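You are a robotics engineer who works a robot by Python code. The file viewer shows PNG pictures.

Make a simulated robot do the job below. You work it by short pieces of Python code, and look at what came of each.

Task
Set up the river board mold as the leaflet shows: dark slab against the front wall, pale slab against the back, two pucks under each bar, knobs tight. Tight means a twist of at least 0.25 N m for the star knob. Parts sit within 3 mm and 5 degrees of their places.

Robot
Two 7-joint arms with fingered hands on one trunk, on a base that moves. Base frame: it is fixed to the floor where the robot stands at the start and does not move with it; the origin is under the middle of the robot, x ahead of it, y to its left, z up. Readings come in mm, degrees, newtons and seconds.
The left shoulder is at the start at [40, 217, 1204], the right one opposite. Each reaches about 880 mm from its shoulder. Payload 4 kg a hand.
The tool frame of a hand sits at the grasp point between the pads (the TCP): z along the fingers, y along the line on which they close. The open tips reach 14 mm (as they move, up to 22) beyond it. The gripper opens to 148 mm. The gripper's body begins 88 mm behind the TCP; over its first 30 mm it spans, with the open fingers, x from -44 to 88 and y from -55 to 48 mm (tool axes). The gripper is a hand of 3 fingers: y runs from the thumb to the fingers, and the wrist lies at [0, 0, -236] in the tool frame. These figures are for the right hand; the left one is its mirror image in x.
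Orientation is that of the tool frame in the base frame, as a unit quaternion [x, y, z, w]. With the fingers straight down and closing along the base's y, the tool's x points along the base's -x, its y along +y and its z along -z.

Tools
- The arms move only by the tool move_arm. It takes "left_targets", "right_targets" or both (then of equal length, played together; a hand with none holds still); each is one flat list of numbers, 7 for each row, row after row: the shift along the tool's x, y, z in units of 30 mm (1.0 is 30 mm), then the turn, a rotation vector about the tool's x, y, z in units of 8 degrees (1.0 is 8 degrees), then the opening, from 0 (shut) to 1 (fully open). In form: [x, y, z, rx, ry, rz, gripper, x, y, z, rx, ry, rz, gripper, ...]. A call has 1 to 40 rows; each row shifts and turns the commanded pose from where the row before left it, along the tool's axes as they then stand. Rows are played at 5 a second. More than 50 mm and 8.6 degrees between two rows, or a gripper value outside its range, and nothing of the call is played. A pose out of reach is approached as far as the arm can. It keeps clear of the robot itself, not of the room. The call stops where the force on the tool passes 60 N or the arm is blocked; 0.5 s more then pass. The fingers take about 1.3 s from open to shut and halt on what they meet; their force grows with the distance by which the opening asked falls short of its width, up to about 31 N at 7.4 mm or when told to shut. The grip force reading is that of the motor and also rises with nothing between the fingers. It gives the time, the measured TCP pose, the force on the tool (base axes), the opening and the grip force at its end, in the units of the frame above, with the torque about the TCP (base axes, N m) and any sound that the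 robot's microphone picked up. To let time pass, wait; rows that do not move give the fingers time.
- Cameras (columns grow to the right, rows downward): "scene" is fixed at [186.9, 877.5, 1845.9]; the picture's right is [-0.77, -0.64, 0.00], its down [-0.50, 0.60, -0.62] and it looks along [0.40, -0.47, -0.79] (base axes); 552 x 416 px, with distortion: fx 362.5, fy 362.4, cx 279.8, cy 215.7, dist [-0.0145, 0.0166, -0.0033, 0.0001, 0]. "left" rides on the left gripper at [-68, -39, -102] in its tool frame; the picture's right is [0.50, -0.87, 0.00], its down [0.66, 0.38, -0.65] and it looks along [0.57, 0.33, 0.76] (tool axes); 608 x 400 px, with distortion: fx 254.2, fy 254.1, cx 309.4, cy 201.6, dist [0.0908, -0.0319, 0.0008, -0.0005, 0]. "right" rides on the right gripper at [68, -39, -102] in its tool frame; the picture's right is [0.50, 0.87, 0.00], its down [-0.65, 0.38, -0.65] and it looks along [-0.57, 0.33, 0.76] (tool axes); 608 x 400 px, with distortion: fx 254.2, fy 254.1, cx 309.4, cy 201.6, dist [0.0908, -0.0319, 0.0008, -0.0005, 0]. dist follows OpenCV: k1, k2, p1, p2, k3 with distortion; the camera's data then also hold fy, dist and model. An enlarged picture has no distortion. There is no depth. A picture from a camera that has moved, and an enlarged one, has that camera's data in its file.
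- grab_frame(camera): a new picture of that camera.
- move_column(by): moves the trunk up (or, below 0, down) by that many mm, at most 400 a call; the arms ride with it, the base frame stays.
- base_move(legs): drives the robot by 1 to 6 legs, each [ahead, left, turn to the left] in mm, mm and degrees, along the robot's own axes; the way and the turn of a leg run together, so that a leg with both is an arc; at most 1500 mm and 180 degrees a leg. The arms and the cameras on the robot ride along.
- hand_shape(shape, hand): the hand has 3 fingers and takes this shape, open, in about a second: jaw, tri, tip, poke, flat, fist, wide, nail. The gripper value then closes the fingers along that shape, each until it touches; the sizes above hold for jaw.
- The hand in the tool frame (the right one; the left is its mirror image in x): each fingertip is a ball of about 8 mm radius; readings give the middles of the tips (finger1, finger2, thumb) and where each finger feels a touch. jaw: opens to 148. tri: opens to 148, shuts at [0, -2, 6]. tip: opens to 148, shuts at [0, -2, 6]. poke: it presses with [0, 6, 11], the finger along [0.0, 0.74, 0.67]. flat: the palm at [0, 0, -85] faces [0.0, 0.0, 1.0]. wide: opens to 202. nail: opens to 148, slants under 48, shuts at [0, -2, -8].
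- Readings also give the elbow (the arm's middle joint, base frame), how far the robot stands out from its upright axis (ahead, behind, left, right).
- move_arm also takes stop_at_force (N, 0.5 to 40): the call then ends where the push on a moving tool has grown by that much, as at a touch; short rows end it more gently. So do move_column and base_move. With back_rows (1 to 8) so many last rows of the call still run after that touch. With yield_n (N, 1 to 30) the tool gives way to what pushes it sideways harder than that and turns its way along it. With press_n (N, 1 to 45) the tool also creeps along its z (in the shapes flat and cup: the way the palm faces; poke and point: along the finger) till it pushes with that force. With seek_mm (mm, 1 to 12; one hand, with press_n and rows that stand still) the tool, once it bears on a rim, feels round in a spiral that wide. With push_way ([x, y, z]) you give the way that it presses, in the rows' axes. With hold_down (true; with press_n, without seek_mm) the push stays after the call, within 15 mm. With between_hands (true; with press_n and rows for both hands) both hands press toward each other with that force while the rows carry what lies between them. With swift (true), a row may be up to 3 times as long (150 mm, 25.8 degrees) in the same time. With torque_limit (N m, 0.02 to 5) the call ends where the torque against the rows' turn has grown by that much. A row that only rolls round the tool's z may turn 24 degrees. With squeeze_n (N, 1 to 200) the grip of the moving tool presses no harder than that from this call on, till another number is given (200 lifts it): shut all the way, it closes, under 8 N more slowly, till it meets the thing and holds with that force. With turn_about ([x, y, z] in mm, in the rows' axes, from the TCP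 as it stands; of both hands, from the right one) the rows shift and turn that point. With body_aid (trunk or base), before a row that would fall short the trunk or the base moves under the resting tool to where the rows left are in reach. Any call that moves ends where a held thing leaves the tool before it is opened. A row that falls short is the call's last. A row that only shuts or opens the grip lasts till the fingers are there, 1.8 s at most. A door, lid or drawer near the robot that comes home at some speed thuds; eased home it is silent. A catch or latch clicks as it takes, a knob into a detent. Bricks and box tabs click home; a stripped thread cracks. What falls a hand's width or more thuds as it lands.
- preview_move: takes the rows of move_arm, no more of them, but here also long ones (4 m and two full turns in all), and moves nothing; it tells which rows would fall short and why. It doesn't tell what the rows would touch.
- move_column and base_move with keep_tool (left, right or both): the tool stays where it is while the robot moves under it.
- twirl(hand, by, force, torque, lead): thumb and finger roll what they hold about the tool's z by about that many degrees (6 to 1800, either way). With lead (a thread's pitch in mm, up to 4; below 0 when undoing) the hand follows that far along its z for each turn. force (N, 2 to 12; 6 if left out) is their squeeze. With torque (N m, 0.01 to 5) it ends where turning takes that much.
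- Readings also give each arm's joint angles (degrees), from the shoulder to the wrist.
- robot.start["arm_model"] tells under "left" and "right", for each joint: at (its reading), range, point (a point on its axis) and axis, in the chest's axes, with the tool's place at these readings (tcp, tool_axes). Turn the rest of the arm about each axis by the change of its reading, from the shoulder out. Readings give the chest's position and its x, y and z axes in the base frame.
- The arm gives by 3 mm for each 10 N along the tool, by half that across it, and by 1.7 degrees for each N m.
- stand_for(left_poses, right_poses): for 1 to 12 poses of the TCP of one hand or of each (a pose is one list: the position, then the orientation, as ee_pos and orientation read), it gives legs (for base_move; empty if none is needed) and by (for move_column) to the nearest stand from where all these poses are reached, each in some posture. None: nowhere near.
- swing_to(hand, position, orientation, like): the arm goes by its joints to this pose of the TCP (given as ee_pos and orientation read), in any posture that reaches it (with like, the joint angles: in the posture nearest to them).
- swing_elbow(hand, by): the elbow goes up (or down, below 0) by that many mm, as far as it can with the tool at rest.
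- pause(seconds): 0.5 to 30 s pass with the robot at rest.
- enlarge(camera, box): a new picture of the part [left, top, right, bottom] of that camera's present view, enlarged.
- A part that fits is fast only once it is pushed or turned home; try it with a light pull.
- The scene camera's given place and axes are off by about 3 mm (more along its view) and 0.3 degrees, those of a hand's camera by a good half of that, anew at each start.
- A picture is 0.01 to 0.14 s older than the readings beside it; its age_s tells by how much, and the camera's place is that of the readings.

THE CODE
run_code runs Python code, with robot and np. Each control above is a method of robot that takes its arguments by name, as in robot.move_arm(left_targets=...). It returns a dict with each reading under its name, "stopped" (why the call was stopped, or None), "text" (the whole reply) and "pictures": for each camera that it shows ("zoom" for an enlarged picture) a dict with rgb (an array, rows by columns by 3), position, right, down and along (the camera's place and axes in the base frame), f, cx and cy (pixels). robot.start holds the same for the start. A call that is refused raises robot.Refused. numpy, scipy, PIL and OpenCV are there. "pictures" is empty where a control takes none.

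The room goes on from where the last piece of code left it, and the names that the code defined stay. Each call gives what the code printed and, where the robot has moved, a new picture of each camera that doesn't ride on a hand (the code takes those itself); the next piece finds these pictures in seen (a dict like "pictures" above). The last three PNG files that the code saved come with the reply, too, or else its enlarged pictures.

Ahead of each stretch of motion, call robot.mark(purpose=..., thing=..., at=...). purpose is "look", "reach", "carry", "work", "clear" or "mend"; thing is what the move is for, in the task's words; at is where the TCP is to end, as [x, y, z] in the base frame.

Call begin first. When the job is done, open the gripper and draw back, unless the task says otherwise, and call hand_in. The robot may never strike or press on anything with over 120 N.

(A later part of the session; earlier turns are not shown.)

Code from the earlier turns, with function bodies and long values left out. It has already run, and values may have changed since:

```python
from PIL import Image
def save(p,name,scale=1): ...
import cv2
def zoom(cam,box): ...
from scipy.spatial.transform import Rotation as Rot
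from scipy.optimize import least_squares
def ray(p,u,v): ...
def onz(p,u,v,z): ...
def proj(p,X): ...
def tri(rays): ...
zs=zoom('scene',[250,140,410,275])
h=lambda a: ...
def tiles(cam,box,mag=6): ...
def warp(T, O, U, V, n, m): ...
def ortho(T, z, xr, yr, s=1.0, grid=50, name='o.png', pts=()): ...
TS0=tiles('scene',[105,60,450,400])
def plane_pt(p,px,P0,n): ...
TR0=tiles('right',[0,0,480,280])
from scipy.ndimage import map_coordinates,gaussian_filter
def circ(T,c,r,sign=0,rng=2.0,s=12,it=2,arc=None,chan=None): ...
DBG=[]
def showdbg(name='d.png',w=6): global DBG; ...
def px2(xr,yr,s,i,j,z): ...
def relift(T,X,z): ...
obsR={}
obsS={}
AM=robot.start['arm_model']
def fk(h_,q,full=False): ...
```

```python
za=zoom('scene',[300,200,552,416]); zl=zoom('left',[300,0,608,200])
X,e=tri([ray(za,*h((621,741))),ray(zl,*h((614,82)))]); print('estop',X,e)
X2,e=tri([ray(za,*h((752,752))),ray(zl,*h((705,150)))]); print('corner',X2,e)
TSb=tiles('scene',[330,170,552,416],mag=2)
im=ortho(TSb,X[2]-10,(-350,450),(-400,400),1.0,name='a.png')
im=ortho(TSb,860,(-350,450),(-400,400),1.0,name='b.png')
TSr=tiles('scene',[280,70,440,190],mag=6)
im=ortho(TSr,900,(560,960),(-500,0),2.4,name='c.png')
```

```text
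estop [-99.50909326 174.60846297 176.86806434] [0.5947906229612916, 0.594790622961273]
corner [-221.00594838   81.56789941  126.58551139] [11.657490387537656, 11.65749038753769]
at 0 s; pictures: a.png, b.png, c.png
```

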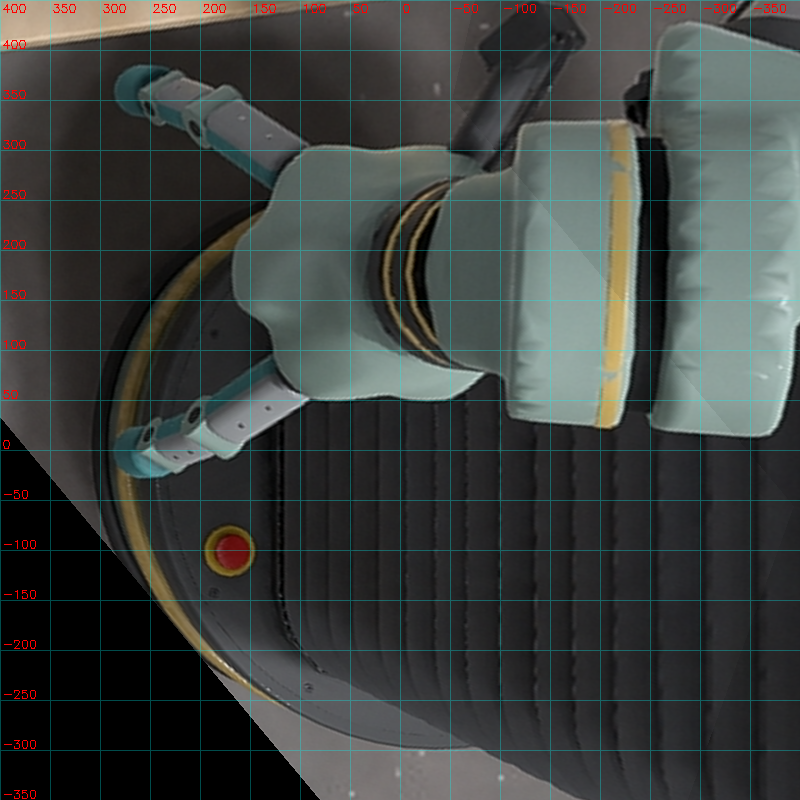

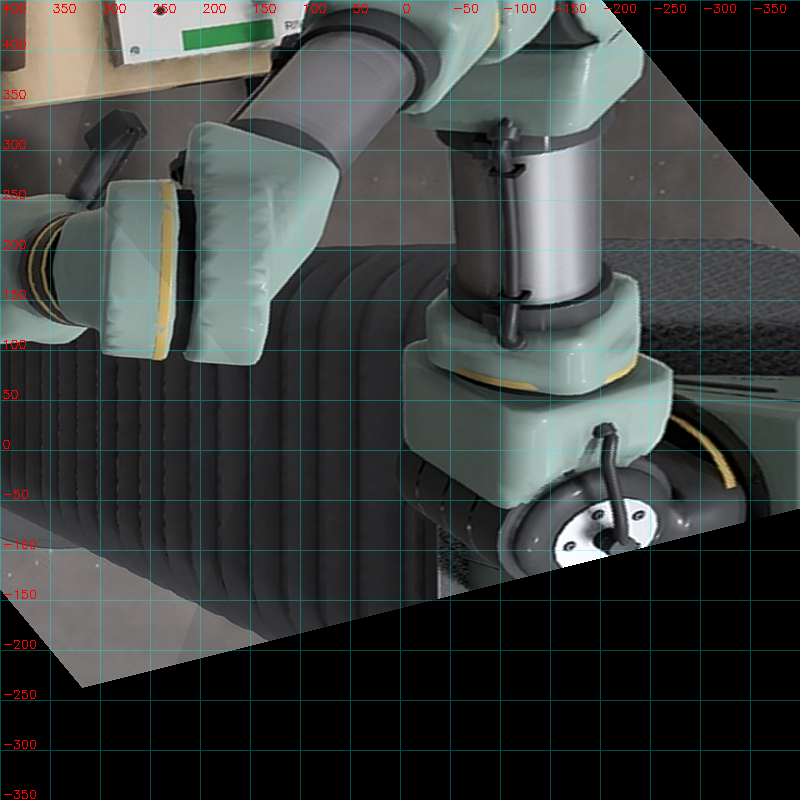

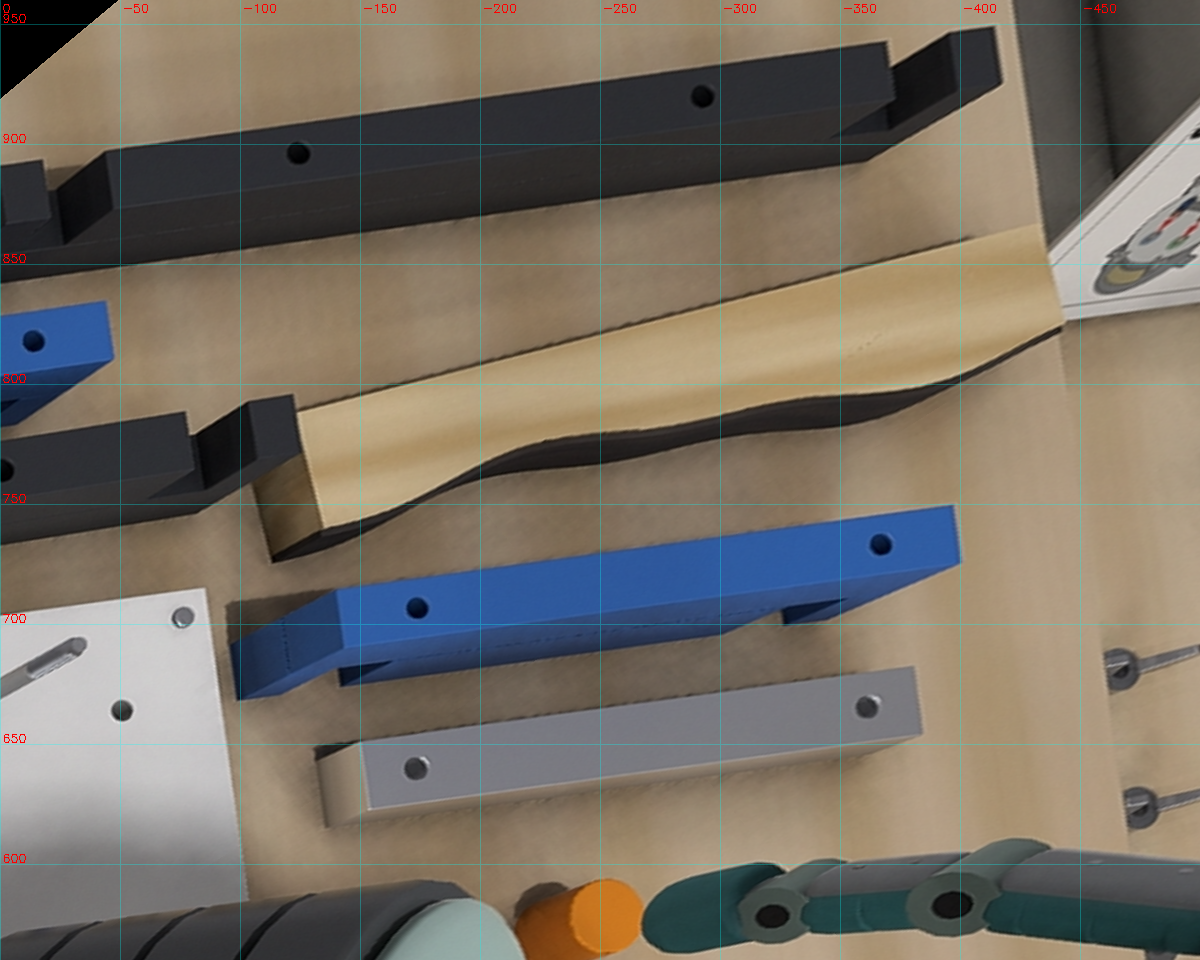

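```python
def Rdown(yaw):
    # yaw: direction of tool y (thumb -> fingers) in base, degrees
    a=np.radians(yaw); y=np.array([np.cos(a),np.sin(a),0]); z=np.array([0,0,-1.]); return np.stack([np.cross(y,z),y,z],1)
def Rz(a): return Rot.from_euler('z',a,degrees=True).as_matrix()
def ik(h_,P,R,q0,stand,elbz=None,w=0.02):
    # stand: x,y,heading,chest z
    Rb=Rz(stand[2]); c=np.array([stand[0],stand[1],stand[3]])+Rb@np.array([9,3,0])
    Pc=Rb.T@(np.array(P,float)-c); Rc=Rb.T@R
    lo,hi=np.array(AM[h_]['range']).T
    def f(q):
        p,r,pts,_=fk(h_,q,True)
        out=[p-Pc,np.degrees(Rot.from_matrix(r@Rc.T).as_rotvec())*4,w*(q-(lo+hi)/2)/(hi-lo)*20]
        if elbz is not None: out.append([0.05*(pts[3][2]+stand[3]-elbz)])
        return np.concatenate(out)
    s=least_squares(f,np.clip(q0,lo+3,hi-3),bounds=(lo+2,hi-2),max_nfev=60)
    p,r,pts,_=fk(h_,s.x,True)
    return s.x,np.linalg.norm(s.fun[:6]),Rb@pts[3]+c
TH=7.85
def nt(n,t,z=0): return Rz(TH)@np.array([n,t,0.])+np.array([0,0,z])
for st_n,st_t,rel in ((116,-50,45),(120,-60,35)):
  st=list(nt(st_n,st_t)[:2])+[TH+rel,1204]
  print('stand',np.round(st))
  for yaw in (TH,TH+180):
    for nm,P,dy in (('wall1',nt(759,-21,885),0),('front',nt(472,8,900),0),('fronthi',nt(472,8,990),0),('wall2',nt(869,-330,885),0),('back',nt(667,8,900),0),('blue1',nt(812,-28,890),0),('blueL',nt(569,185,900),90),('blueL',nt(569,185,900),-90),('blueR',nt(569,-170,900),90),('blueR',nt(569,-170,900),-90)):
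        best=None
        for j7 in (-120,0,120):
            q0=np.array(AM['right']['at']); q0[6]=j7
            q,e,el=ik('right',P,Rdown(yaw+dy),q0,st)
            if best is None or e<best[1]-0.01: best=(q,e,el)
        print(round(yaw+dy),nm,best[0].round(),round(best[1],1),best[2].round())
```

```text
stand [ 122.  -34.   53. 1204.]
8 wall1 [  86.   65. -100.   93. -120.   92. -134.] 0.0 [ 683. -179. 1186.]
8 front [  67.   52.  -80.  142. -142.  118.  -87.] 14.7 [ 675. -109. 1113.]
8 fronthi [  85.   52.  -78.  142. -123.  120.  -86.] 20.5 [ 685.  -94. 1189.]
8 wall2 [  61.   84.  -74.   56. -113.   93.  169.] 0.0 [ 646. -294. 1178.]
8 back [  91.   64. -104.  112. -123.   92. -114.] 0.0 [ 684. -172. 1199.]
8 blue1 [  96.   61. -116.   79. -107.   84. -143.] 0.0 [ 686. -152. 1214.]
98 blueL [  76.   35.  -83.  103. -137.  112.  166.] 0.0 [ 654.    6. 1134.]
-82 blueL [  89.   34. -102.  103. -121.   93.   -4.] 0.0 [ 657.   15. 1195.]
98 blueR [  58.   97.  -79.  142. -130.   89.  156.] 0.7 [ 607. -357. 1217.]
-82 blueR [  46.   97.  -68.  142. -130.   86.  -22.] 0.6 [ 608. -354. 1225.]
188 wall1 [  95.   64. -113.   93. -113.   85.   49.] 0.0 [ 684. -173. 1209.]
188 front [  65.   52.  -78.  142. -144.  120.   92.] 14.8 [ 673. -110. 1106.]
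188 fronthi [  76.   50.  -67.  142. -130.  132.   88.] 20.5 [ 681.  -88. 1155.]
188 wall2 [ 102.   83. -126.   56. -100.   85.   -9.] 0.0 [ 651. -288. 1202.]
188 back [  93.   64. -107.  112. -121.   91.   67.] 0.0 [ 685. -171. 1205.]
188 blue1 [  85.   62.  -98.   79. -118.   93.   34.] 0.0 [ 685. -161. 1184.]
278 blueL [  89.   34. -102.  103. -121.   93.   -4.] 0.0 [ 657.   15. 1195.]
98 blueL [  76.   35.  -83.  103. -137.  112.  166.] 0.0 [ 654.    6. 1134.]
278 blueR [  46.   97.  -68.  142. -130.   86.  -22.] 0.6 [ 608. -354. 1225.]
98 blueR [  58.   97.  -79.  142. -130.   89.  156.] 0.7 [ 607. -357. 1217.]
stand [ 127.  -43.   43. 1204.]
8 wall1 [  89.   48. -104.   84. -116.   89. -136.] 0.0 [ 673. -175. 1192.]
8 front [  92.   37. -110.  138. -130.   91.  -71.] 0.0 [ 667. -109. 1206.]
8 fronthi [ 100.   39.  -97.  139. -117.  101.  -77.] 0.0 [ 666. -121. 1253.]
8 wall2 [ 104.   62. -145.   50.  -76.   76.  170.] 2.2 [ 658. -272. 1227.]
8 back [  90.   48. -104.  104. -120.   92. -116.] 0.0 [ 673. -173. 1200.]
8 blue1 [  88.   45. -103.   68. -113.   91. -149.] 0.0 [ 672. -153. 1188.]
98 blueL [  76.   19.  -82.   92. -141.  115.  157.] 0.0 [ 623.   -5. 1123.]
-82 blueL [  90.   19. -103.   92. -118.   92.  -10.] 0.0 [ 628.    4. 1197.]
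98 blueR [  47.   78.  -59.  138. -138.  109.  148.] 0.0 [ 609. -369. 1145.]
-82 blueR [  90.   79. -107.  138. -131.   94.  -23.] 0.0 [ 619. -362. 1196.]
188 wall1 [  81.   49.  -91.   84. -125.   98.   41.] 0.0 [ 670. -180. 1163.]
188 front [  85.   39. -101.  138. -134.  100.  104.] 0.0 [ 668. -118. 1175.]
188 fronthi [  92.   40.  -87.  139. -122.  112.   98.] 0.0 [ 669. -120. 1216.]
188 wall2 [  96.   66. -124.   51.  -94.   83.   -8.] 0.0 [ 653. -290. 1206.]
188 back [  82.   48.  -92.  104. -128.  101.   59.] 0.0 [ 671. -178. 1168.]
188 blue1 [  84.   45.  -95.   68. -120.   96.   29.] 0.0 [ 671. -156. 1174.]
278 blueL [  90.   19. -103.   92. -118.   92.  -10.] 0.0 [ 628.    4. 1197.]
98 blueL [  76.   19.  -82.   92. -141.  115.  157.] 0.0 [ 623.   -5. 1123.]
278 blueR [  90.   79. -107.  138. -131.   94.  -23.] 0.0 [ 619. -362. 1196.]
98 blueR [  47.   78.  -59.  138. -138.  109.  148.] 0.0 [ 609. -369. 1145.]
at 0 s; pictures: none, as the robot has not moved
```

```python
CAL={'scene':np.zeros(6),'left':np.zeros(6),'right':np.zeros(6)}
def camR(p):
    R=np.stack([p['right'],p['down'],p['along']],1); u_,_,v_=np.linalg.svd(R); return u_@v_
def cpose(pos,R,c): return pos+R@c[:3], R@Rot.from_rotvec(np.radians(c[3:])).as_matrix()
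class View:
    def __init__(s,cam,T):
        s.cam=cam; s.raw=list(T); s.pos=np.array(T[0]['position'],float); s.R=camR(T[0])
    def pose(s): return cpose(s.pos,s.R,CAL[s.cam])
    @property
    def T(s):
        pos,R=s.pose(); return [dict(p,position=pos,right=R[:,0],down=R[:,1],along=R[:,2]) for p in s.raw]
    def norm(s,X):
        pos,R=s.pose(); c=R.T@(np.array(X)-pos); return c[:2]/c[2]
    def ray(s,xy):
        pos,R=s.pose(); d=R@np.array([xy[0],xy[1],1]); return pos,d/np.linalg.norm(d)
VS0=View('scene',TS0); VR0=View('right',TR0)
OBS=[]
for k,c in obsR.items(): OBS.append((VR0,k,VR0.norm(c)))
for k,c in obsS.items():
    if k not in('tBR','tFL'): OBS.append((VS0,k,VS0.norm(c)))
ST=dict(robot.start)
def upd(r):
    for k,v in r.items():
        if k!='pictures': ST[k]=v
    return r
def pose(h_): return np.array(ST[h_+'_ee_pos'],float),Rot.from_quat(ST[h_+'_orientation']).as_matrix()
def drive(x,y,hd,**kw):
    x0,y0,h0=ST['robot x, y, heading']; d=(Rz(-h0)@np.array([x-x0,y-y0,0]))[:2]; th=np.radians(hd-h0)
    V=np.eye(2) if abs(th)<1e-4 else np.array([[np.sin(th),-(1-np.cos(th))],[1-np.cos(th),np.sin(th)]])/th
    v=np.linalg.solve(V,d); print('leg',v.round(1),round(hd-h0,1))
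    return upd(robot.base_move(legs=[[float(v[0]),float(v[1]),float(hd-h0)]],**kw))
A=nt(112,-70); print(A)
robot.mark(purpose='reach',thing='long wall',at=[752,85,895])
r=drive(A[0],A[1],TH+38); print(r['text'])
save(robot.grab_frame(camera='right')['pictures']['right'],'r.png',2)
```

```text
[120.51105904 -54.04705958   0.        ]
leg [ 95.8 -99.7] 46.0
t: 2.5
left_ee_pos: [-155.7, 487.3, 1171.9]
left_orientation: [-0.383, 0.924, -0.001, 0.0]
left_wrist_force: [0.1, 0.5, -0.4]
left_moment: [-0.01, 0.03, 0.01]
left_opening: 147.9
left_grip_force: 0.0
left_shape: jaw
left_fingertips: [[-70.6, 41.2, 5.4], [71.2, 40.4, 6.8], [-0.2, -81.7, 5.9]]
left_joint angles: [112.4, 19.4, 63.3, 106.2, 19.6, 126.2, 92.3]
left_elbow: [109.7, 444.8, 1345.5]
right_ee_pos: [351.9, 252.0, 1221.9]
right_orientation: [-0.383, 0.924, -0.002, -0.001]
right_wrist_force: [0.0, -0.6, -0.4]
right_moment: [-0.02, 0.02, 0.0]
right_opening: 147.8
right_grip_force: 0.1
right_shape: jaw
right_fingertips: [[70.9, 40.3, 5.7], [-71.7, 41.5, 6.1], [-0.4, -81.6, 6.2]]
right_joint angles: [123.0, 5.1, -83.8, 90.3, -98.4, 121.1, 137.9]
right_elbow: [524.1, 36.4, 1406.4]
trunk travel left (down, up): [-375.0, 131.0]
robot x, y, heading: [122.6, -54.9, 45.1]
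stands out: [462.0, 276.0, 635.0, 282.0]
chest position: [126.2, -49.3, 1204.1]
chest axes: [[0.7074, 0.7068, -0.0043], [-0.7068, 0.7074, -0.0018], [0.0018, 0.0043, 1.0]]
at 2 s; pictures: scene, r.png
```

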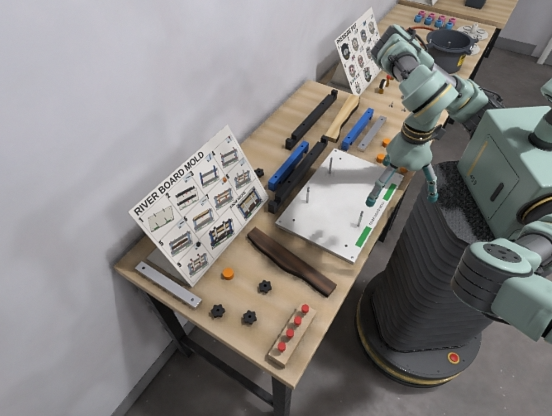

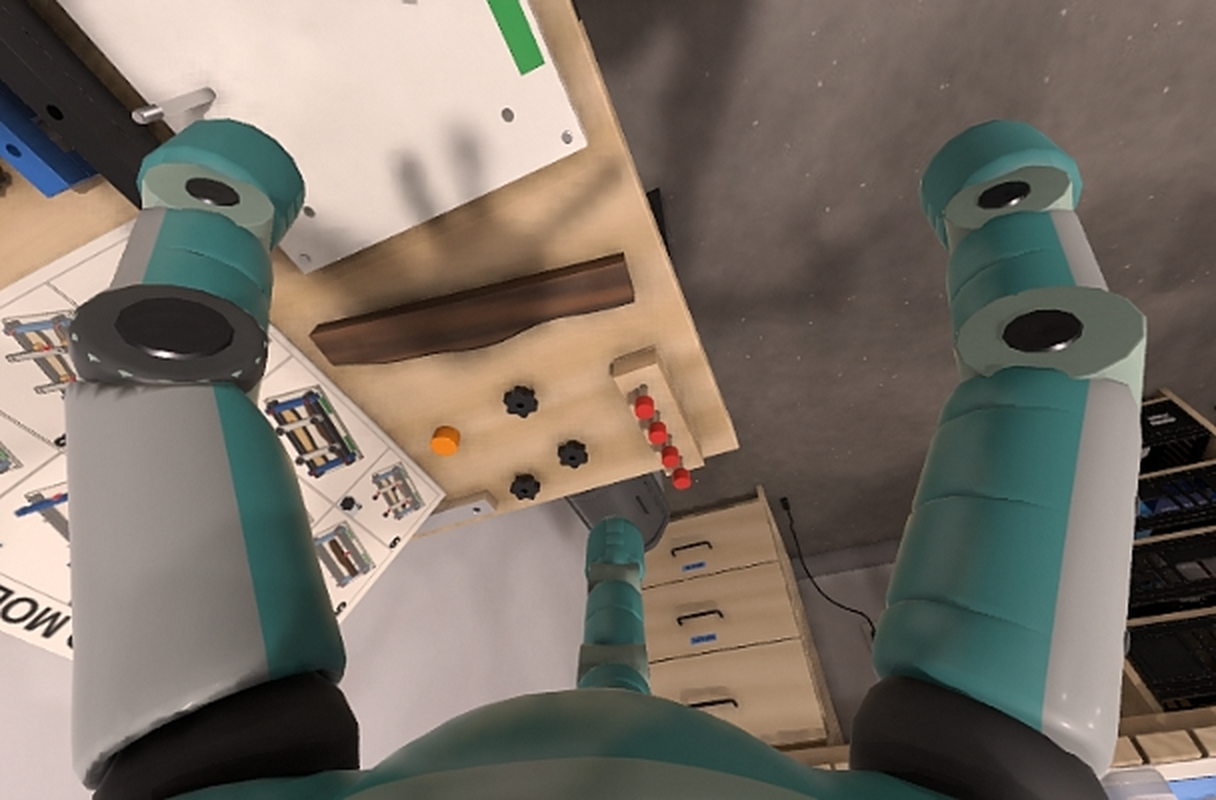

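```python
VS1=View('scene',tiles('scene',[190,80,440,370])); VR1=View('right',tiles('right',[0,20,370,270]))
R1=robot.grab_frame(camera='right')['pictures']['right']
ortho(VS1.T,895,(330,760),(300,740),2.4,name='a.png')
ortho(VR1.T,895,(330,760),(300,740),2.4,name='b.png')
ortho(VS1.T,885,(380,760),(-400,120),2.2,name='c.png');
```

```text
at 2 s; pictures: a.png, b.png, c.png
```

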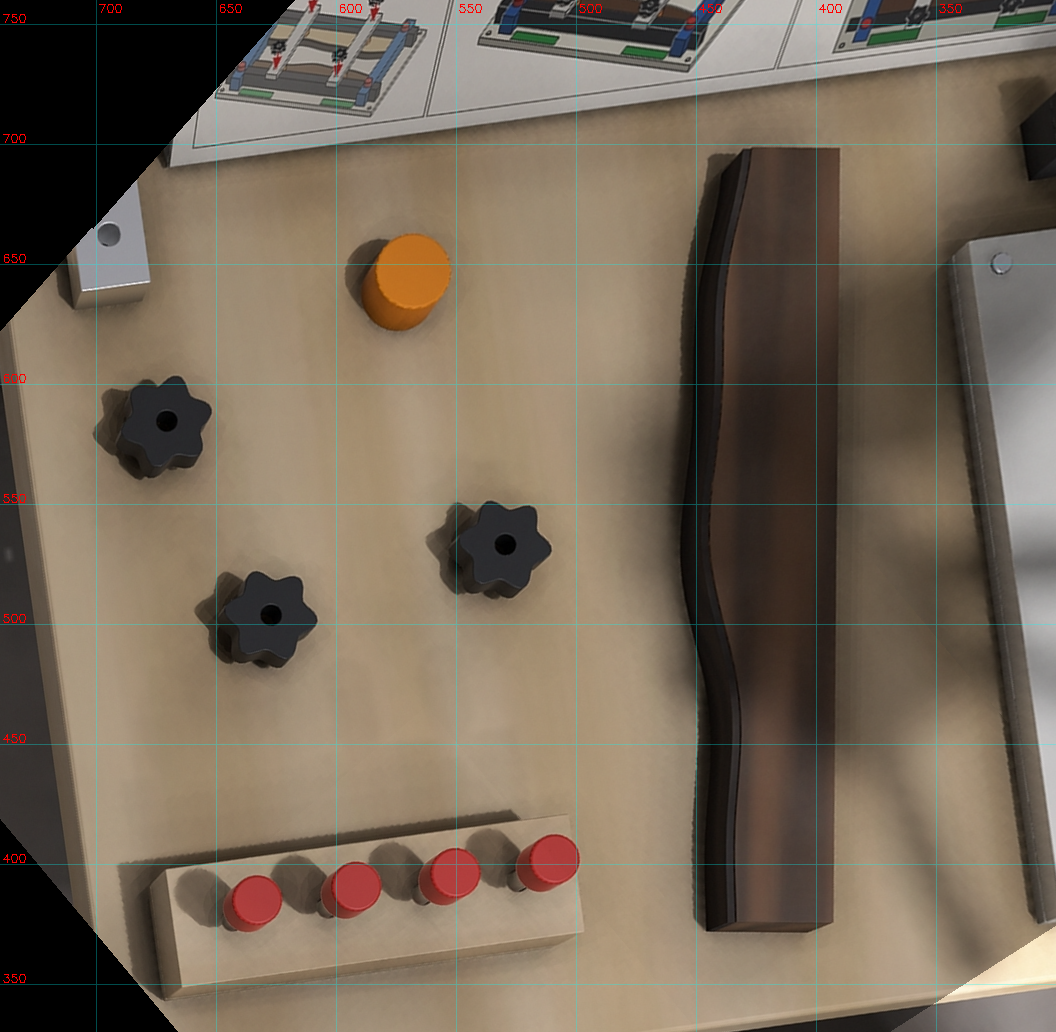

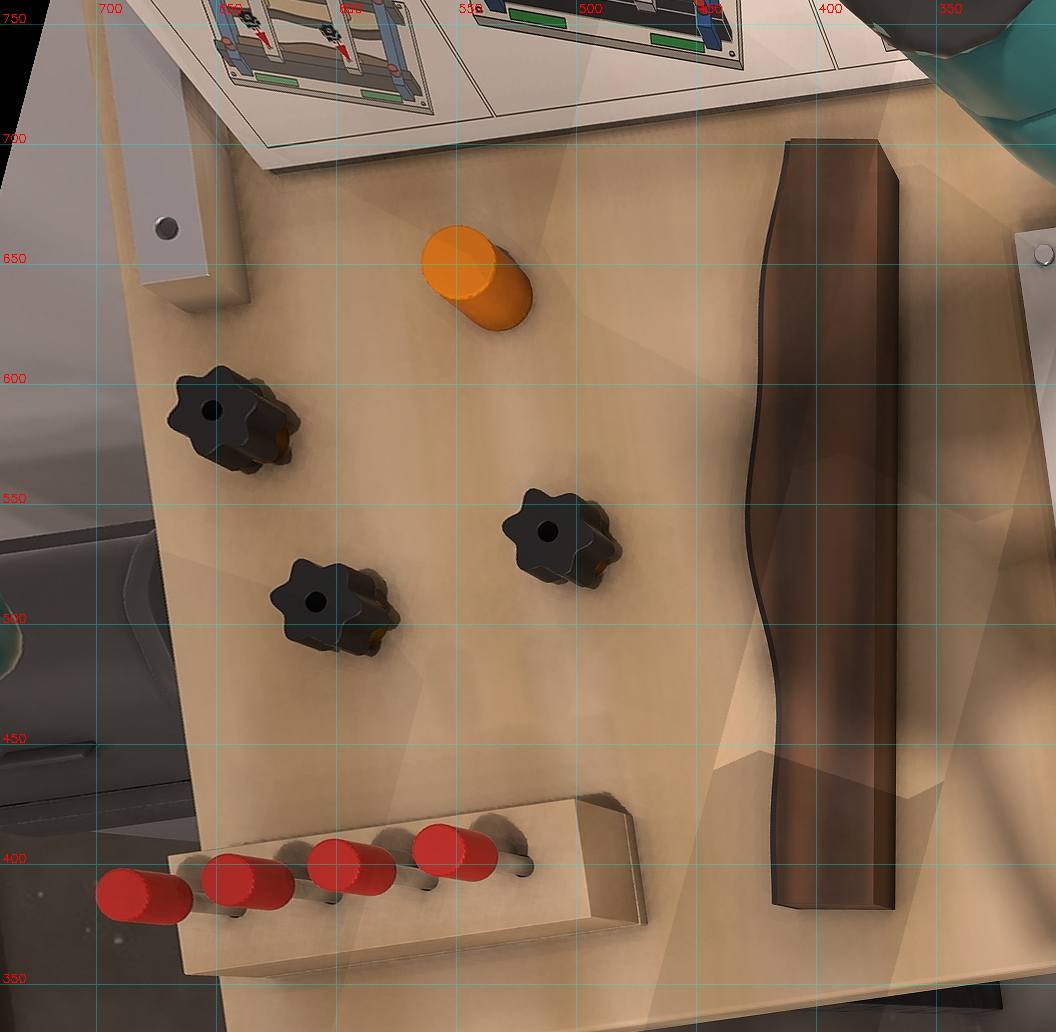

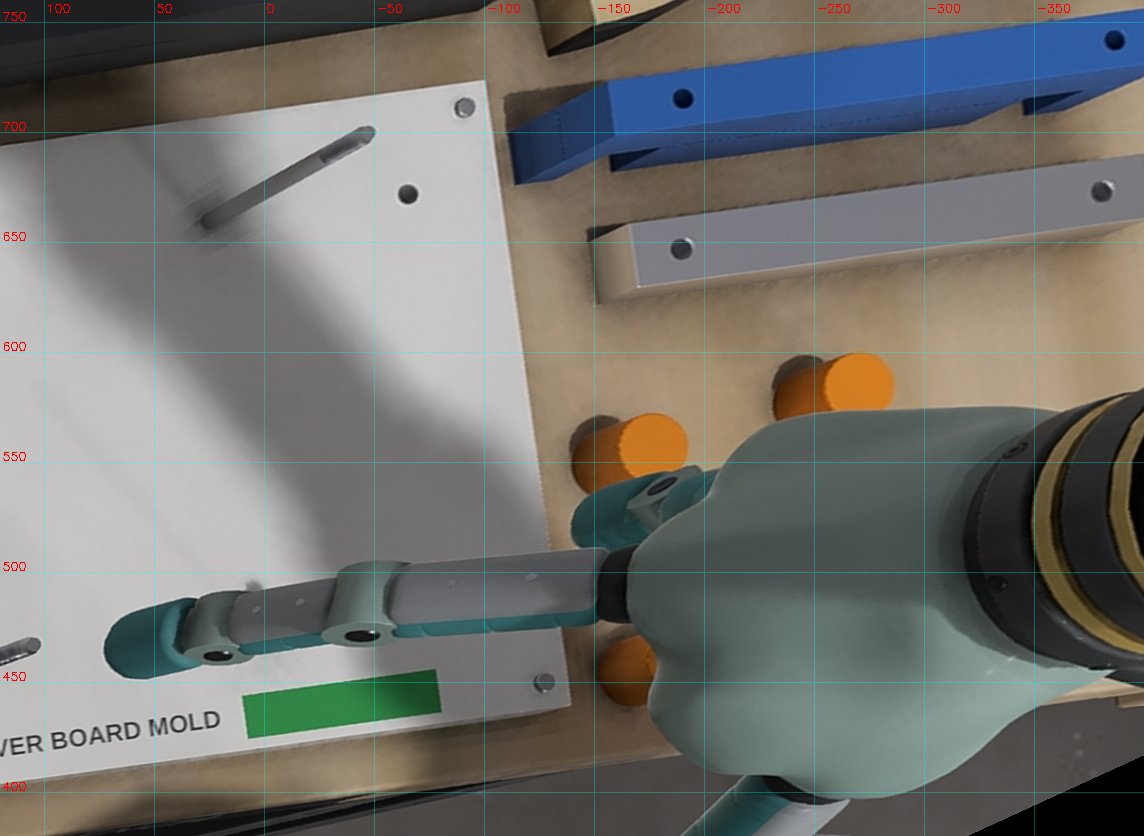

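```python
PTS={}
def add(V,k,X,r,sign=0,rng=2.0,arc=None,chan=None,maxe=0.15,keep=True):
    c,rr,e=circ(V.T,X,r,sign,rng=rng,arc=arc,chan=chan)
    ok=e<maxe and abs(rr-r)<max(0.5,0.06*r)
    print(V.cam,k,c.round(2),'r',round(rr,2),'e',round(e,3),'' if ok else 'REJ')
    if ok and keep: OBS.append((V,k,V.norm(c)))
    PTS.setdefault(k,c)
    return c
def plate_pts(P):
    X,Y,Z,th,A_,B_,C_,H_=P; R=Rz(th); o=np.array([X,Y,Z]); d={}
    for fb,sa in (('F',-1),('B',1)):
        for lr,sb in (('L',1),('R',-1)):
            d['h'+fb+lr]=o+R@np.array([sa*A_/2,sb*B_/2,0]); d['t'+fb+lr]=o+R@np.array([sa*A_/2,sb*C_/2,H_])
    return d
PL=np.array([562,85,876,7.85,195,355,170,75.])
VIEWERR={}
def BA(verbose=True,vs=(0.15,0.02),zfix=None):
    global PL
    pk=plate_pts(PL).keys()
    cnt={}
    for V,k,xy in OBS: cnt.setdefault(k,set()).add(tuple(V.pos.round()))
    free=[k for k in cnt if k not in pk and len(cnt[k])>1]
    for k in free: PTS[k]=tri([V.ray(xy) for V,kk,xy in OBS if kk==k])[0]
    use=[o for o in OBS if o[1] in pk or o[1] in free]
    hv=[];[hv.append(o[0]) for o in use if o[0].cam!='scene' and o[0] not in hv]
    cams=['scene','left','right']
    x0=np.concatenate([PL]+[CAL[c] for c in cams]+[np.zeros(6*len(hv))]+[PTS[k] for k in free])
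    def f(x,det=False):
        pp=plate_pts(x[:8]); cal={c:x[8+6*i:14+6*i] for i,c in enumerate(cams)}
        ve=x[26:26+6*len(hv)].reshape(-1,6)
        pp.update(zip(free,x[26+6*len(hv):].reshape(-1,3)))
        out=[];cache={};D=[]
        for V,k,xy in use:
            if id(V) not in cache: cache[id(V)]=cpose(V.pos,V.R,cal[V.cam]+(ve[hv.index(V)] if V in hv else 0))
            pos,R=cache[id(V)]; c=R.T@(pp[k]-pos); e=(c[:2]/c[2]-xy)*c[2]
            out.append(e/(0.06+c[2]*(0.00012 if V.cam=='scene' else 0.00018))); D.append((V.cam,k,e.round(2)))
        if det: return D
        out+= [cal['scene']/np.array([3,3,5,.3,.3,.3]),cal['left']/np.array([1.7,1.7,2.5,.17,.17,.17]),cal['right']/np.array([1.7,1.7,2.5,.17,.17,.17]),(ve/np.array([vs[0]]*3+[vs[1]]*3)).ravel()]
        if zfix: out.append([(x[2]-zfix[0])/zfix[1]])
        return np.concatenate(out)
    s=least_squares(f,x0,loss='soft_l1',f_scale=2.0,x_scale='jac'); x=s.x
    PL=x[:8]
    for i,c in enumerate(cams): CAL[c]=x[8+6*i:14+6*i]
    PTS.update(zip(free,x[26+6*len(hv):].reshape(-1,3))); PTS.update(plate_pts(PL))
    sd=np.sqrt(np.diag(np.linalg.pinv(s.jac.T@s.jac)))
    print('cost',round(2*s.cost,1),'n',len(s.fun)-len(x)); print('PL',PL.round(2),'sd',sd[:8].round(2))
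    for i,c in enumerate(cams): print(c,CAL[c].round(2),'sd',sd[8+6*i:14+6*i].round(2))
    print('view err',x[26:26+6*len(hv)].reshape(-1,6).round(2).tolist())
    if verbose:
        for d in f(x,True):
            if np.abs(d[2]).max()>0.3: print(d)
        print({k:PTS[k].round(1).tolist() for k in free})
items={'k1':((505,544),(548,531),4.3,1),'k2':((270,615),(315,601),4.3,1),'k3':((167,421),(212,410),4.3,1),'pL':((413,271),(458,262),15,0),'r2N':((109,234),(166,228),4.8,1),
'p1':((555,858),(437,849),9,0),'p2':((456,872),(332,864),9,0),'p3':((356,886),(227,878),9,0),'p4':((257,899),(121,893),9,0)}
for k,(a,b,r,sg) in items.items():
    Xa=px2((330,760),(300,740),2.4,*a,895); Xb=px2((330,760),(300,740),2.4,*b,895)
    X,e=tri([VS1.ray(VS1.norm(Xa)),VR1.ray(VR1.norm(Xb))])
    add(VS1,k,relift(VS1.T,Xa,X[2]),r,sg,rng=1.2); add(VR1,k,relift(VR1.T,Xb,X[2]),r,sg,rng=1.2)
add(VR1,'hFL',obsR['hFL'],4.6,1,rng=3); add(VR1,'tBL',obsR['tBL'],3,0,rng=1.0); add(VR1,'w1L',obsR['w1L'],4.8,1,rng=3); add(VR1,'b1L',[796,179,901],4.6,1,rng=3)
showdbg()
BA()
```

```text
scene k1 [538.94 523.89 879.33] r 4.5 e 0.024 
right k1 [546.13 523.95 879.33] r 4.47 e 0.023 
scene k2 [508.92 623.21 879.77] r 4.49 e 0.025 
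right k2 [515.53 623.68 879.77] r 4.47 e 0.06 
scene k3 [590.79 667.51 880.44] r 4.47 e 0.047 
right k3 [597.79 667.78 880.44] r 4.41 e 0.071 
scene pL [654.75 562.85 879.47] r 15.91 e 0.116 REJ
right pL [662.37 562.59 879.47] r 16.08 e 0.099 REJ
scene r2N [671.33 691.33 876.96] r 4.97 e 0.055 
right r2N [678.73 691.2  876.96] r 4.96 e 0.095 
scene p1 [393.58 523.77 933.38] r 9.85 e 0.108 REJ
right p1 [399.6  523.7  933.38] r 9.97 e 0.099 REJ
scene p2 [388.17 563.41 933.52] r 9.79 e 0.175 REJ
right p2 [393.92 563.5  933.52] r 9.97 e 0.127 REJ
scene p3 [382.95 602.93 933.32] r 9.75 e 0.133 REJ
right p3 [388.29 603.81 933.32] r 9.97 e 0.11 REJ
scene p4 [377.14 642.93 933.76] r 9.89 e 0.097 REJ
right p4 [382.58 643.53 933.76] r 10.07 e 0.088 REJ
right hFL [442.34 247.8  875.  ] r 4.65 e 0.023 
right tBL [649.33 183.33 950.  ] r 3.44 e 0.114 
right w1L [746.78 166.19 900.  ] r 4.87 e 0.106 
right b1L [798.78 178.4  901.  ] r 4.54 e 0.048 
cost 57.4 n 28
PL [561.85  86.85 875.77   7.93 195.48 355.95 170.65  76.34] sd [1.95 1.07 3.13 0.13 0.88 1.58 0.77 0.39]
scene [-1.19 -1.18 -0.26  0.1  -0.15 -0.01] sd [2.45 2.07 3.58 0.07 0.1  0.12]
left [ 0.  0.  0. -0. -0. -0.] sd [1.7  1.7  2.5  0.17 0.17 0.17]
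right [ 2.39  0.75  2.27  0.05 -0.09 -0.01] sd [0.94 1.36 1.72 0.05 0.09 0.1 ]
view err [[-0.01, -0.04, 0.08, 0.0, -0.0, -0.01], [0.02, 0.05, -0.08, -0.0, 0.0, 0.01]]
('right', 'tBL', array([-1.45,  0.05]))
{'w1L': [742.6, 168.0, 902.0], 'b1L': [795.4, 180.1, 902.2], 'k1': [544.0, 524.2, 880.2], 'k2': [513.7, 623.5, 880.4], 'k3': [595.9, 667.9, 880.6], 'r2N': [677.0, 691.7, 876.7]}
at 2 s; pictures: d.png
```

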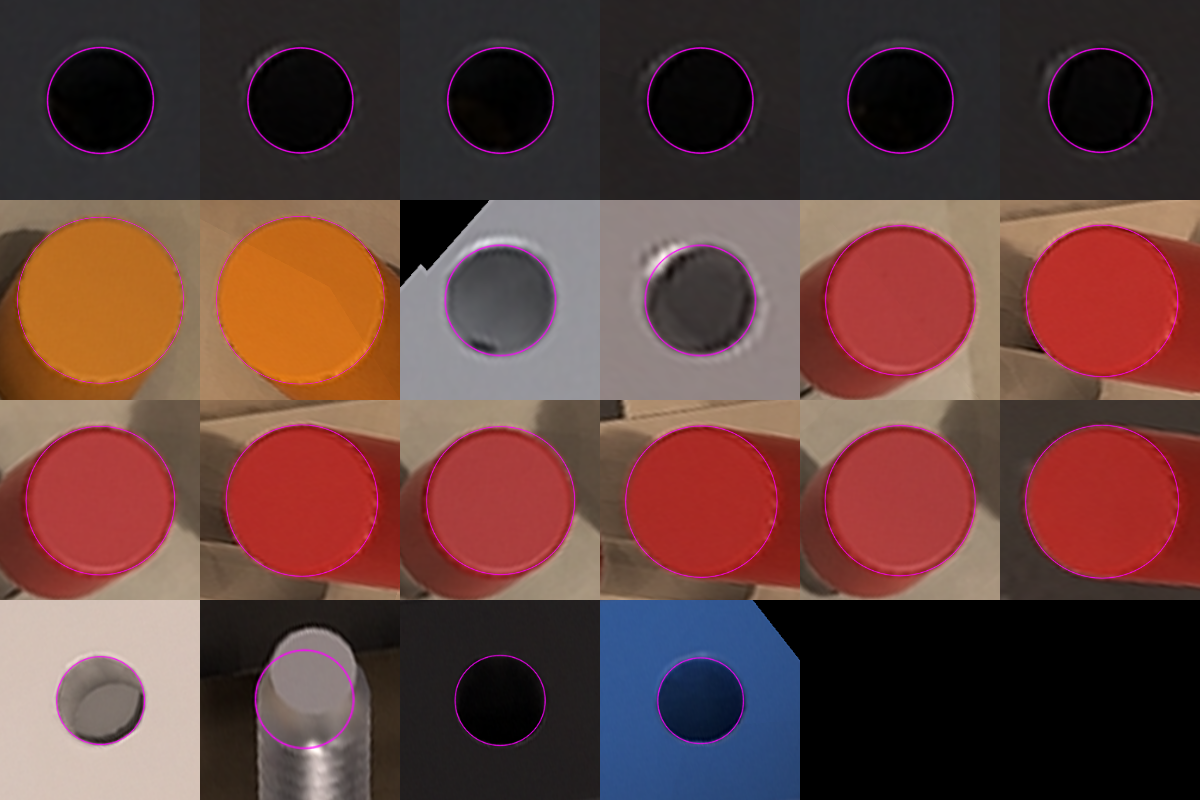

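```python
OBS[:]=[o for o in OBS if not(o[0] is VR1 and o[1]=='tBL')]
add(VR1,'tBL',PTS['tBL'],3,0,rng=0.5)
for k,r_ in (('pL',16),('p1',10),('p2',10),('p3',10),('p4',10)):
    X=PTS[k]+np.array([5,0,0])
    add(VS1,k,X,r_,0,rng=1.2,maxe=0.2); add(VR1,k,X,r_,0,rng=1.2,maxe=0.2)
add(VS1,'tBR',PTS['tBR'],3,0,rng=0.4);add(VS1,'tFL',PTS['tFL'],3,0,rng=0.4)
showdbg(); BA()
from scipy.spatial.transform import Slerp
CMD={h_:list(pose(h_))+[1.0] for h_ in ('left','right')}
def plan(start,wps,v=42.,w=7.5,blend=30.,v0=10.,v1=8.,acc=12.):
    # wps: list of (P,R,grip); None keeps. Returns list of poses, one for each row
    W=[start]
    for P,R,g in wps: W.append([W[-1][0] if P is None else np.array(P,float),W[-1][1] if R is None else R,W[-1][2] if g is None else g])
    L=[max(np.linalg.norm(b[0]-a[0]),np.degrees(Rot.from_matrix(a[1].T@b[1]).magnitude())*v/w,abs(b[2]-a[2])*v*6,1e-3) for a,b in zip(W,W[1:])]
    S=np.concatenate([[0],np.cumsum(L)]); sl=Slerp(S,Rot.from_matrix([x[1] for x in W]))
    PP=np.array([x[0] for x in W]); G=[x[2] for x in W]
    lin=lambda s:np.array([np.interp(s,S,PP[:,i]) for i in range(3)])
    def pos(s):
        for i in range(1,len(W)-1):
            b=min(blend,L[i-1]/2,L[i]/2)
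            if abs(s-S[i])<b:
                t=(s-S[i]+b)/(2*b); return (1-t)**2*lin(S[i]-b)+2*t*(1-t)*PP[i]+t*t*lin(S[i]+b)
        return lin(s)
    for n in range(1,200):
        st=np.minimum(v,np.minimum(min(v0,v)+acc*np.arange(n),min(v1,v)+acc*np.arange(n)[::-1]))
        if st.sum()>=S[-1]: break
    ss=np.minimum(np.cumsum(st)*S[-1]/st.sum(),S[-1])
    return [[pos(s),sl(s).as_matrix(),float(np.interp(s,S,G))] for s in ss]
def torows(start,poses):
    rows=[];a=start
    for b in poses:
        rows+=list(a[1].T@(b[0]-a[0])/30)+list(np.degrees(Rot.from_matrix(a[1].T@b[1]).as_rotvec())/8)+[float(np.clip(b[2],0,1))]; a=b
    return [float(x) for x in rows]
def yawof(R): return np.degrees(np.arctan2(R[1,1],R[0,1]))%360
def show(h_):
    P,R=pose(h_)
    print(h_,'t',ST['t'],'P',P,'yaw',round(yawof(R),2),'zdir',np.degrees(R[:2,2]).round(2),'err',(P-CMD[h_][0]).round(1),'F',ST[h_+'_wrist_force'],'M',ST[h_+'_moment'],'open',ST[h_+'_opening'],'grip',ST[h_+'_grip_force'],'\n   tips',ST[h_+'_fingertips'],'q',ST[h_+'_joint angles'],'elb',ST[h_+'_elbow'],'stopped',ST['stopped'])
def extra(r):
    keys=[k+':' for k in robot.start]
    L=[l for l in r['text'].split('\n') if not any(l.startswith(k) for k in keys) and not l.startswith('at ')]
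    if L: print('   |',' | '.join(L))
def play(h_,poses,**kw):
    for i in range(0,len(poses),40):
        ch=poses[i:i+40]
        r=upd(robot.move_arm(**{h_+'_targets':torows(CMD[h_],ch)},**kw))
        CMD[h_]=list(ch[-1])
        if r['stopped'] or any(k in kw for k in('press_n','yield_n')):
            CMD[h_][:2]=pose(h_)
            if r['stopped']: break
    show(h_); extra(r); return r
def go(h_,wps,preview=False,kw={},hold=0,**pk):
    poses=plan(CMD[h_],wps,**pk); poses+= [poses[-1]]*hold
    if preview: print(len(poses),robot.preview_move(**{h_+'_targets':torows(CMD[h_],poses[:40])})['text']); return
    return play(h_,poses,**kw)
add(VS1,'w1R',[769,-1,902],4.8,1); add(VS1,'b1R',[823,-13,902],4.6,1); DBG=[]
d=PTS['w1L']-PTS['w1R']; yw=np.degrees(np.arctan2(d[1],d[0]))+90; C=(PTS['w1L']+PTS['w1R'])/2; print(C,yw,np.linalg.norm(d))
R_=Rdown(yw); G=C+R_[:,1]*6.7
go('right',[(G+[0,0,85],R_,48/148)],preview=True)
```

```text
right tBL [647.42 184.59 952.11] r 3.0 e 0.023 
scene pL [660.38 563.01 879.47] r 15.96 e 0.109 
right pL [660.45 563.29 879.47] r 16.02 e 0.096 
scene p1 [398.41 523.61 933.38] r 9.88 e 0.093 
right p1 [398.29 524.45 933.38] r 9.92 e 0.122 
scene p2 [392.89 563.3  933.52] r 9.81 e 0.164 
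right p2 [392.66 564.02 933.52] r 9.94 e 0.126 
scene p3 [387.59 602.88 933.32] r 9.79 e 0.133 
right p3 [387.08 604.15 933.32] r 9.92 e 0.102 
scene p4 [381.7  642.95 933.76] r 9.91 e 0.099 
right p4 [381.44 643.57 933.76] r 10.04 e 0.096 
scene tBR [670.66  15.88 952.11] r 2.91 e 0.063 
scene tFL [453.23 157.85 952.11] r 2.99 e 0.059 
cost 10.2 n 37
PL [562.31  86.84 875.31   7.93 195.69 356.09 170.49  76.56] sd [1.93 1.05 3.15 0.13 0.88 1.56 0.75 0.36]
scene [-1.08 -1.9  -1.04  0.06 -0.18 -0.04] sd [2.4  1.99 3.51 0.06 0.09 0.11]
left [-0. -0. -0. -0. -0. -0.] sd [1.7  1.7  2.5  0.17 0.17 0.17]
right [ 2.36  0.66  2.85  0.05 -0.11 -0.03] sd [0.9  1.35 1.74 0.05 0.09 0.1 ]
view err [[-0.01, 0.02, 0.0, -0.01, -0.0, -0.01], [0.02, -0.02, 0.01, 0.01, 0.0, 0.01]]
{'w1L': [743.1, 168.1, 901.4], 'b1L': [795.9, 180.3, 901.5], 'k1': [544.3, 524.3, 879.6], 'k2': [514.0, 623.8, 879.7], 'k3': [596.3, 668.2, 879.8], 'r2N': [677.5, 692.2, 875.8], 'pL': [660.7, 563.4, 879.0], 'p1': [398.4, 523.9, 933.6], 'p2': [392.8, 563.6, 933.6], 'p3': [387.3, 603.3, 933.8], 'p4': [381.7, 643.2, 933.6]}
scene w1R [7.7045e+02 3.3000e-01 9.0200e+02] r 4.77 e 0.106 
scene b1R [824.45 -12.65 902.  ] r 4.49 e 0.091 
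[756.79368941  84.2289052  901.68476133] 189.24428671361227 170.0006374269611
15 every row is in reach
right fingertips at the last pose, as now bent (base frame): [[722.0, 6.0, 982.0], [699.0, 146.0, 982.0], [832.0, 95.0, 982.0]]
at 2 s; pictures: scene, d.png
```

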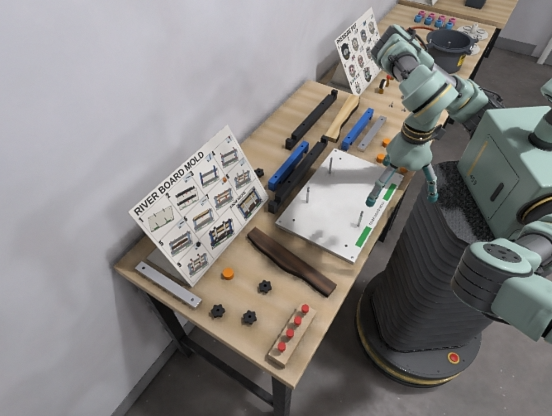

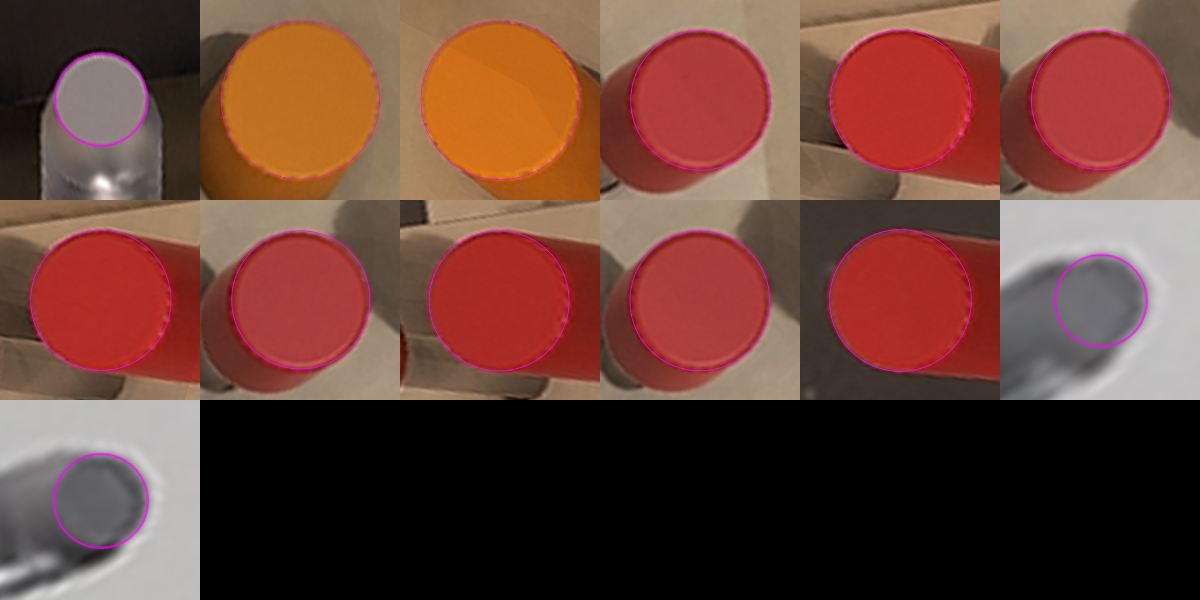

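```python
DBG=[]
robot.mark(purpose='reach',thing='long wall',at=[float(G[0]),float(G[1]),900.])
go('right',[(G+[-15,5,110],R_,52/148),(G+[0,0,48],R_,48/148)],blend=50)
save(robot.grab_frame(camera='right')['pictures']['right'],'r.png',2)
save(zoom('scene',[255,100,365,200]),'s.png',2)
```

```text
right t 6.9 P [749.2  83.7 952.1] yaw 189.08 zdir [0.15 0.17] err [-1.   0.5  2.4] F [0.3, 0.1, -0.8] M [0.04, -0.01, -0.01] open 49.0 grip 0.1 
   tips [[28.2, 15.7, 6.4], [-27.5, 16.1, 6.2], [-0.7, -31.9, 5.9]] q [100.0, 50.2, -108.9, 87.1, -111.5, 94.3, 42.6] elb [668.5, -187.0, 1241.1] stopped None
   | right joints allow a turn about the tool's z of: [160.0, -210.0]
at 7 s; pictures: scene, r.png, s.png
```

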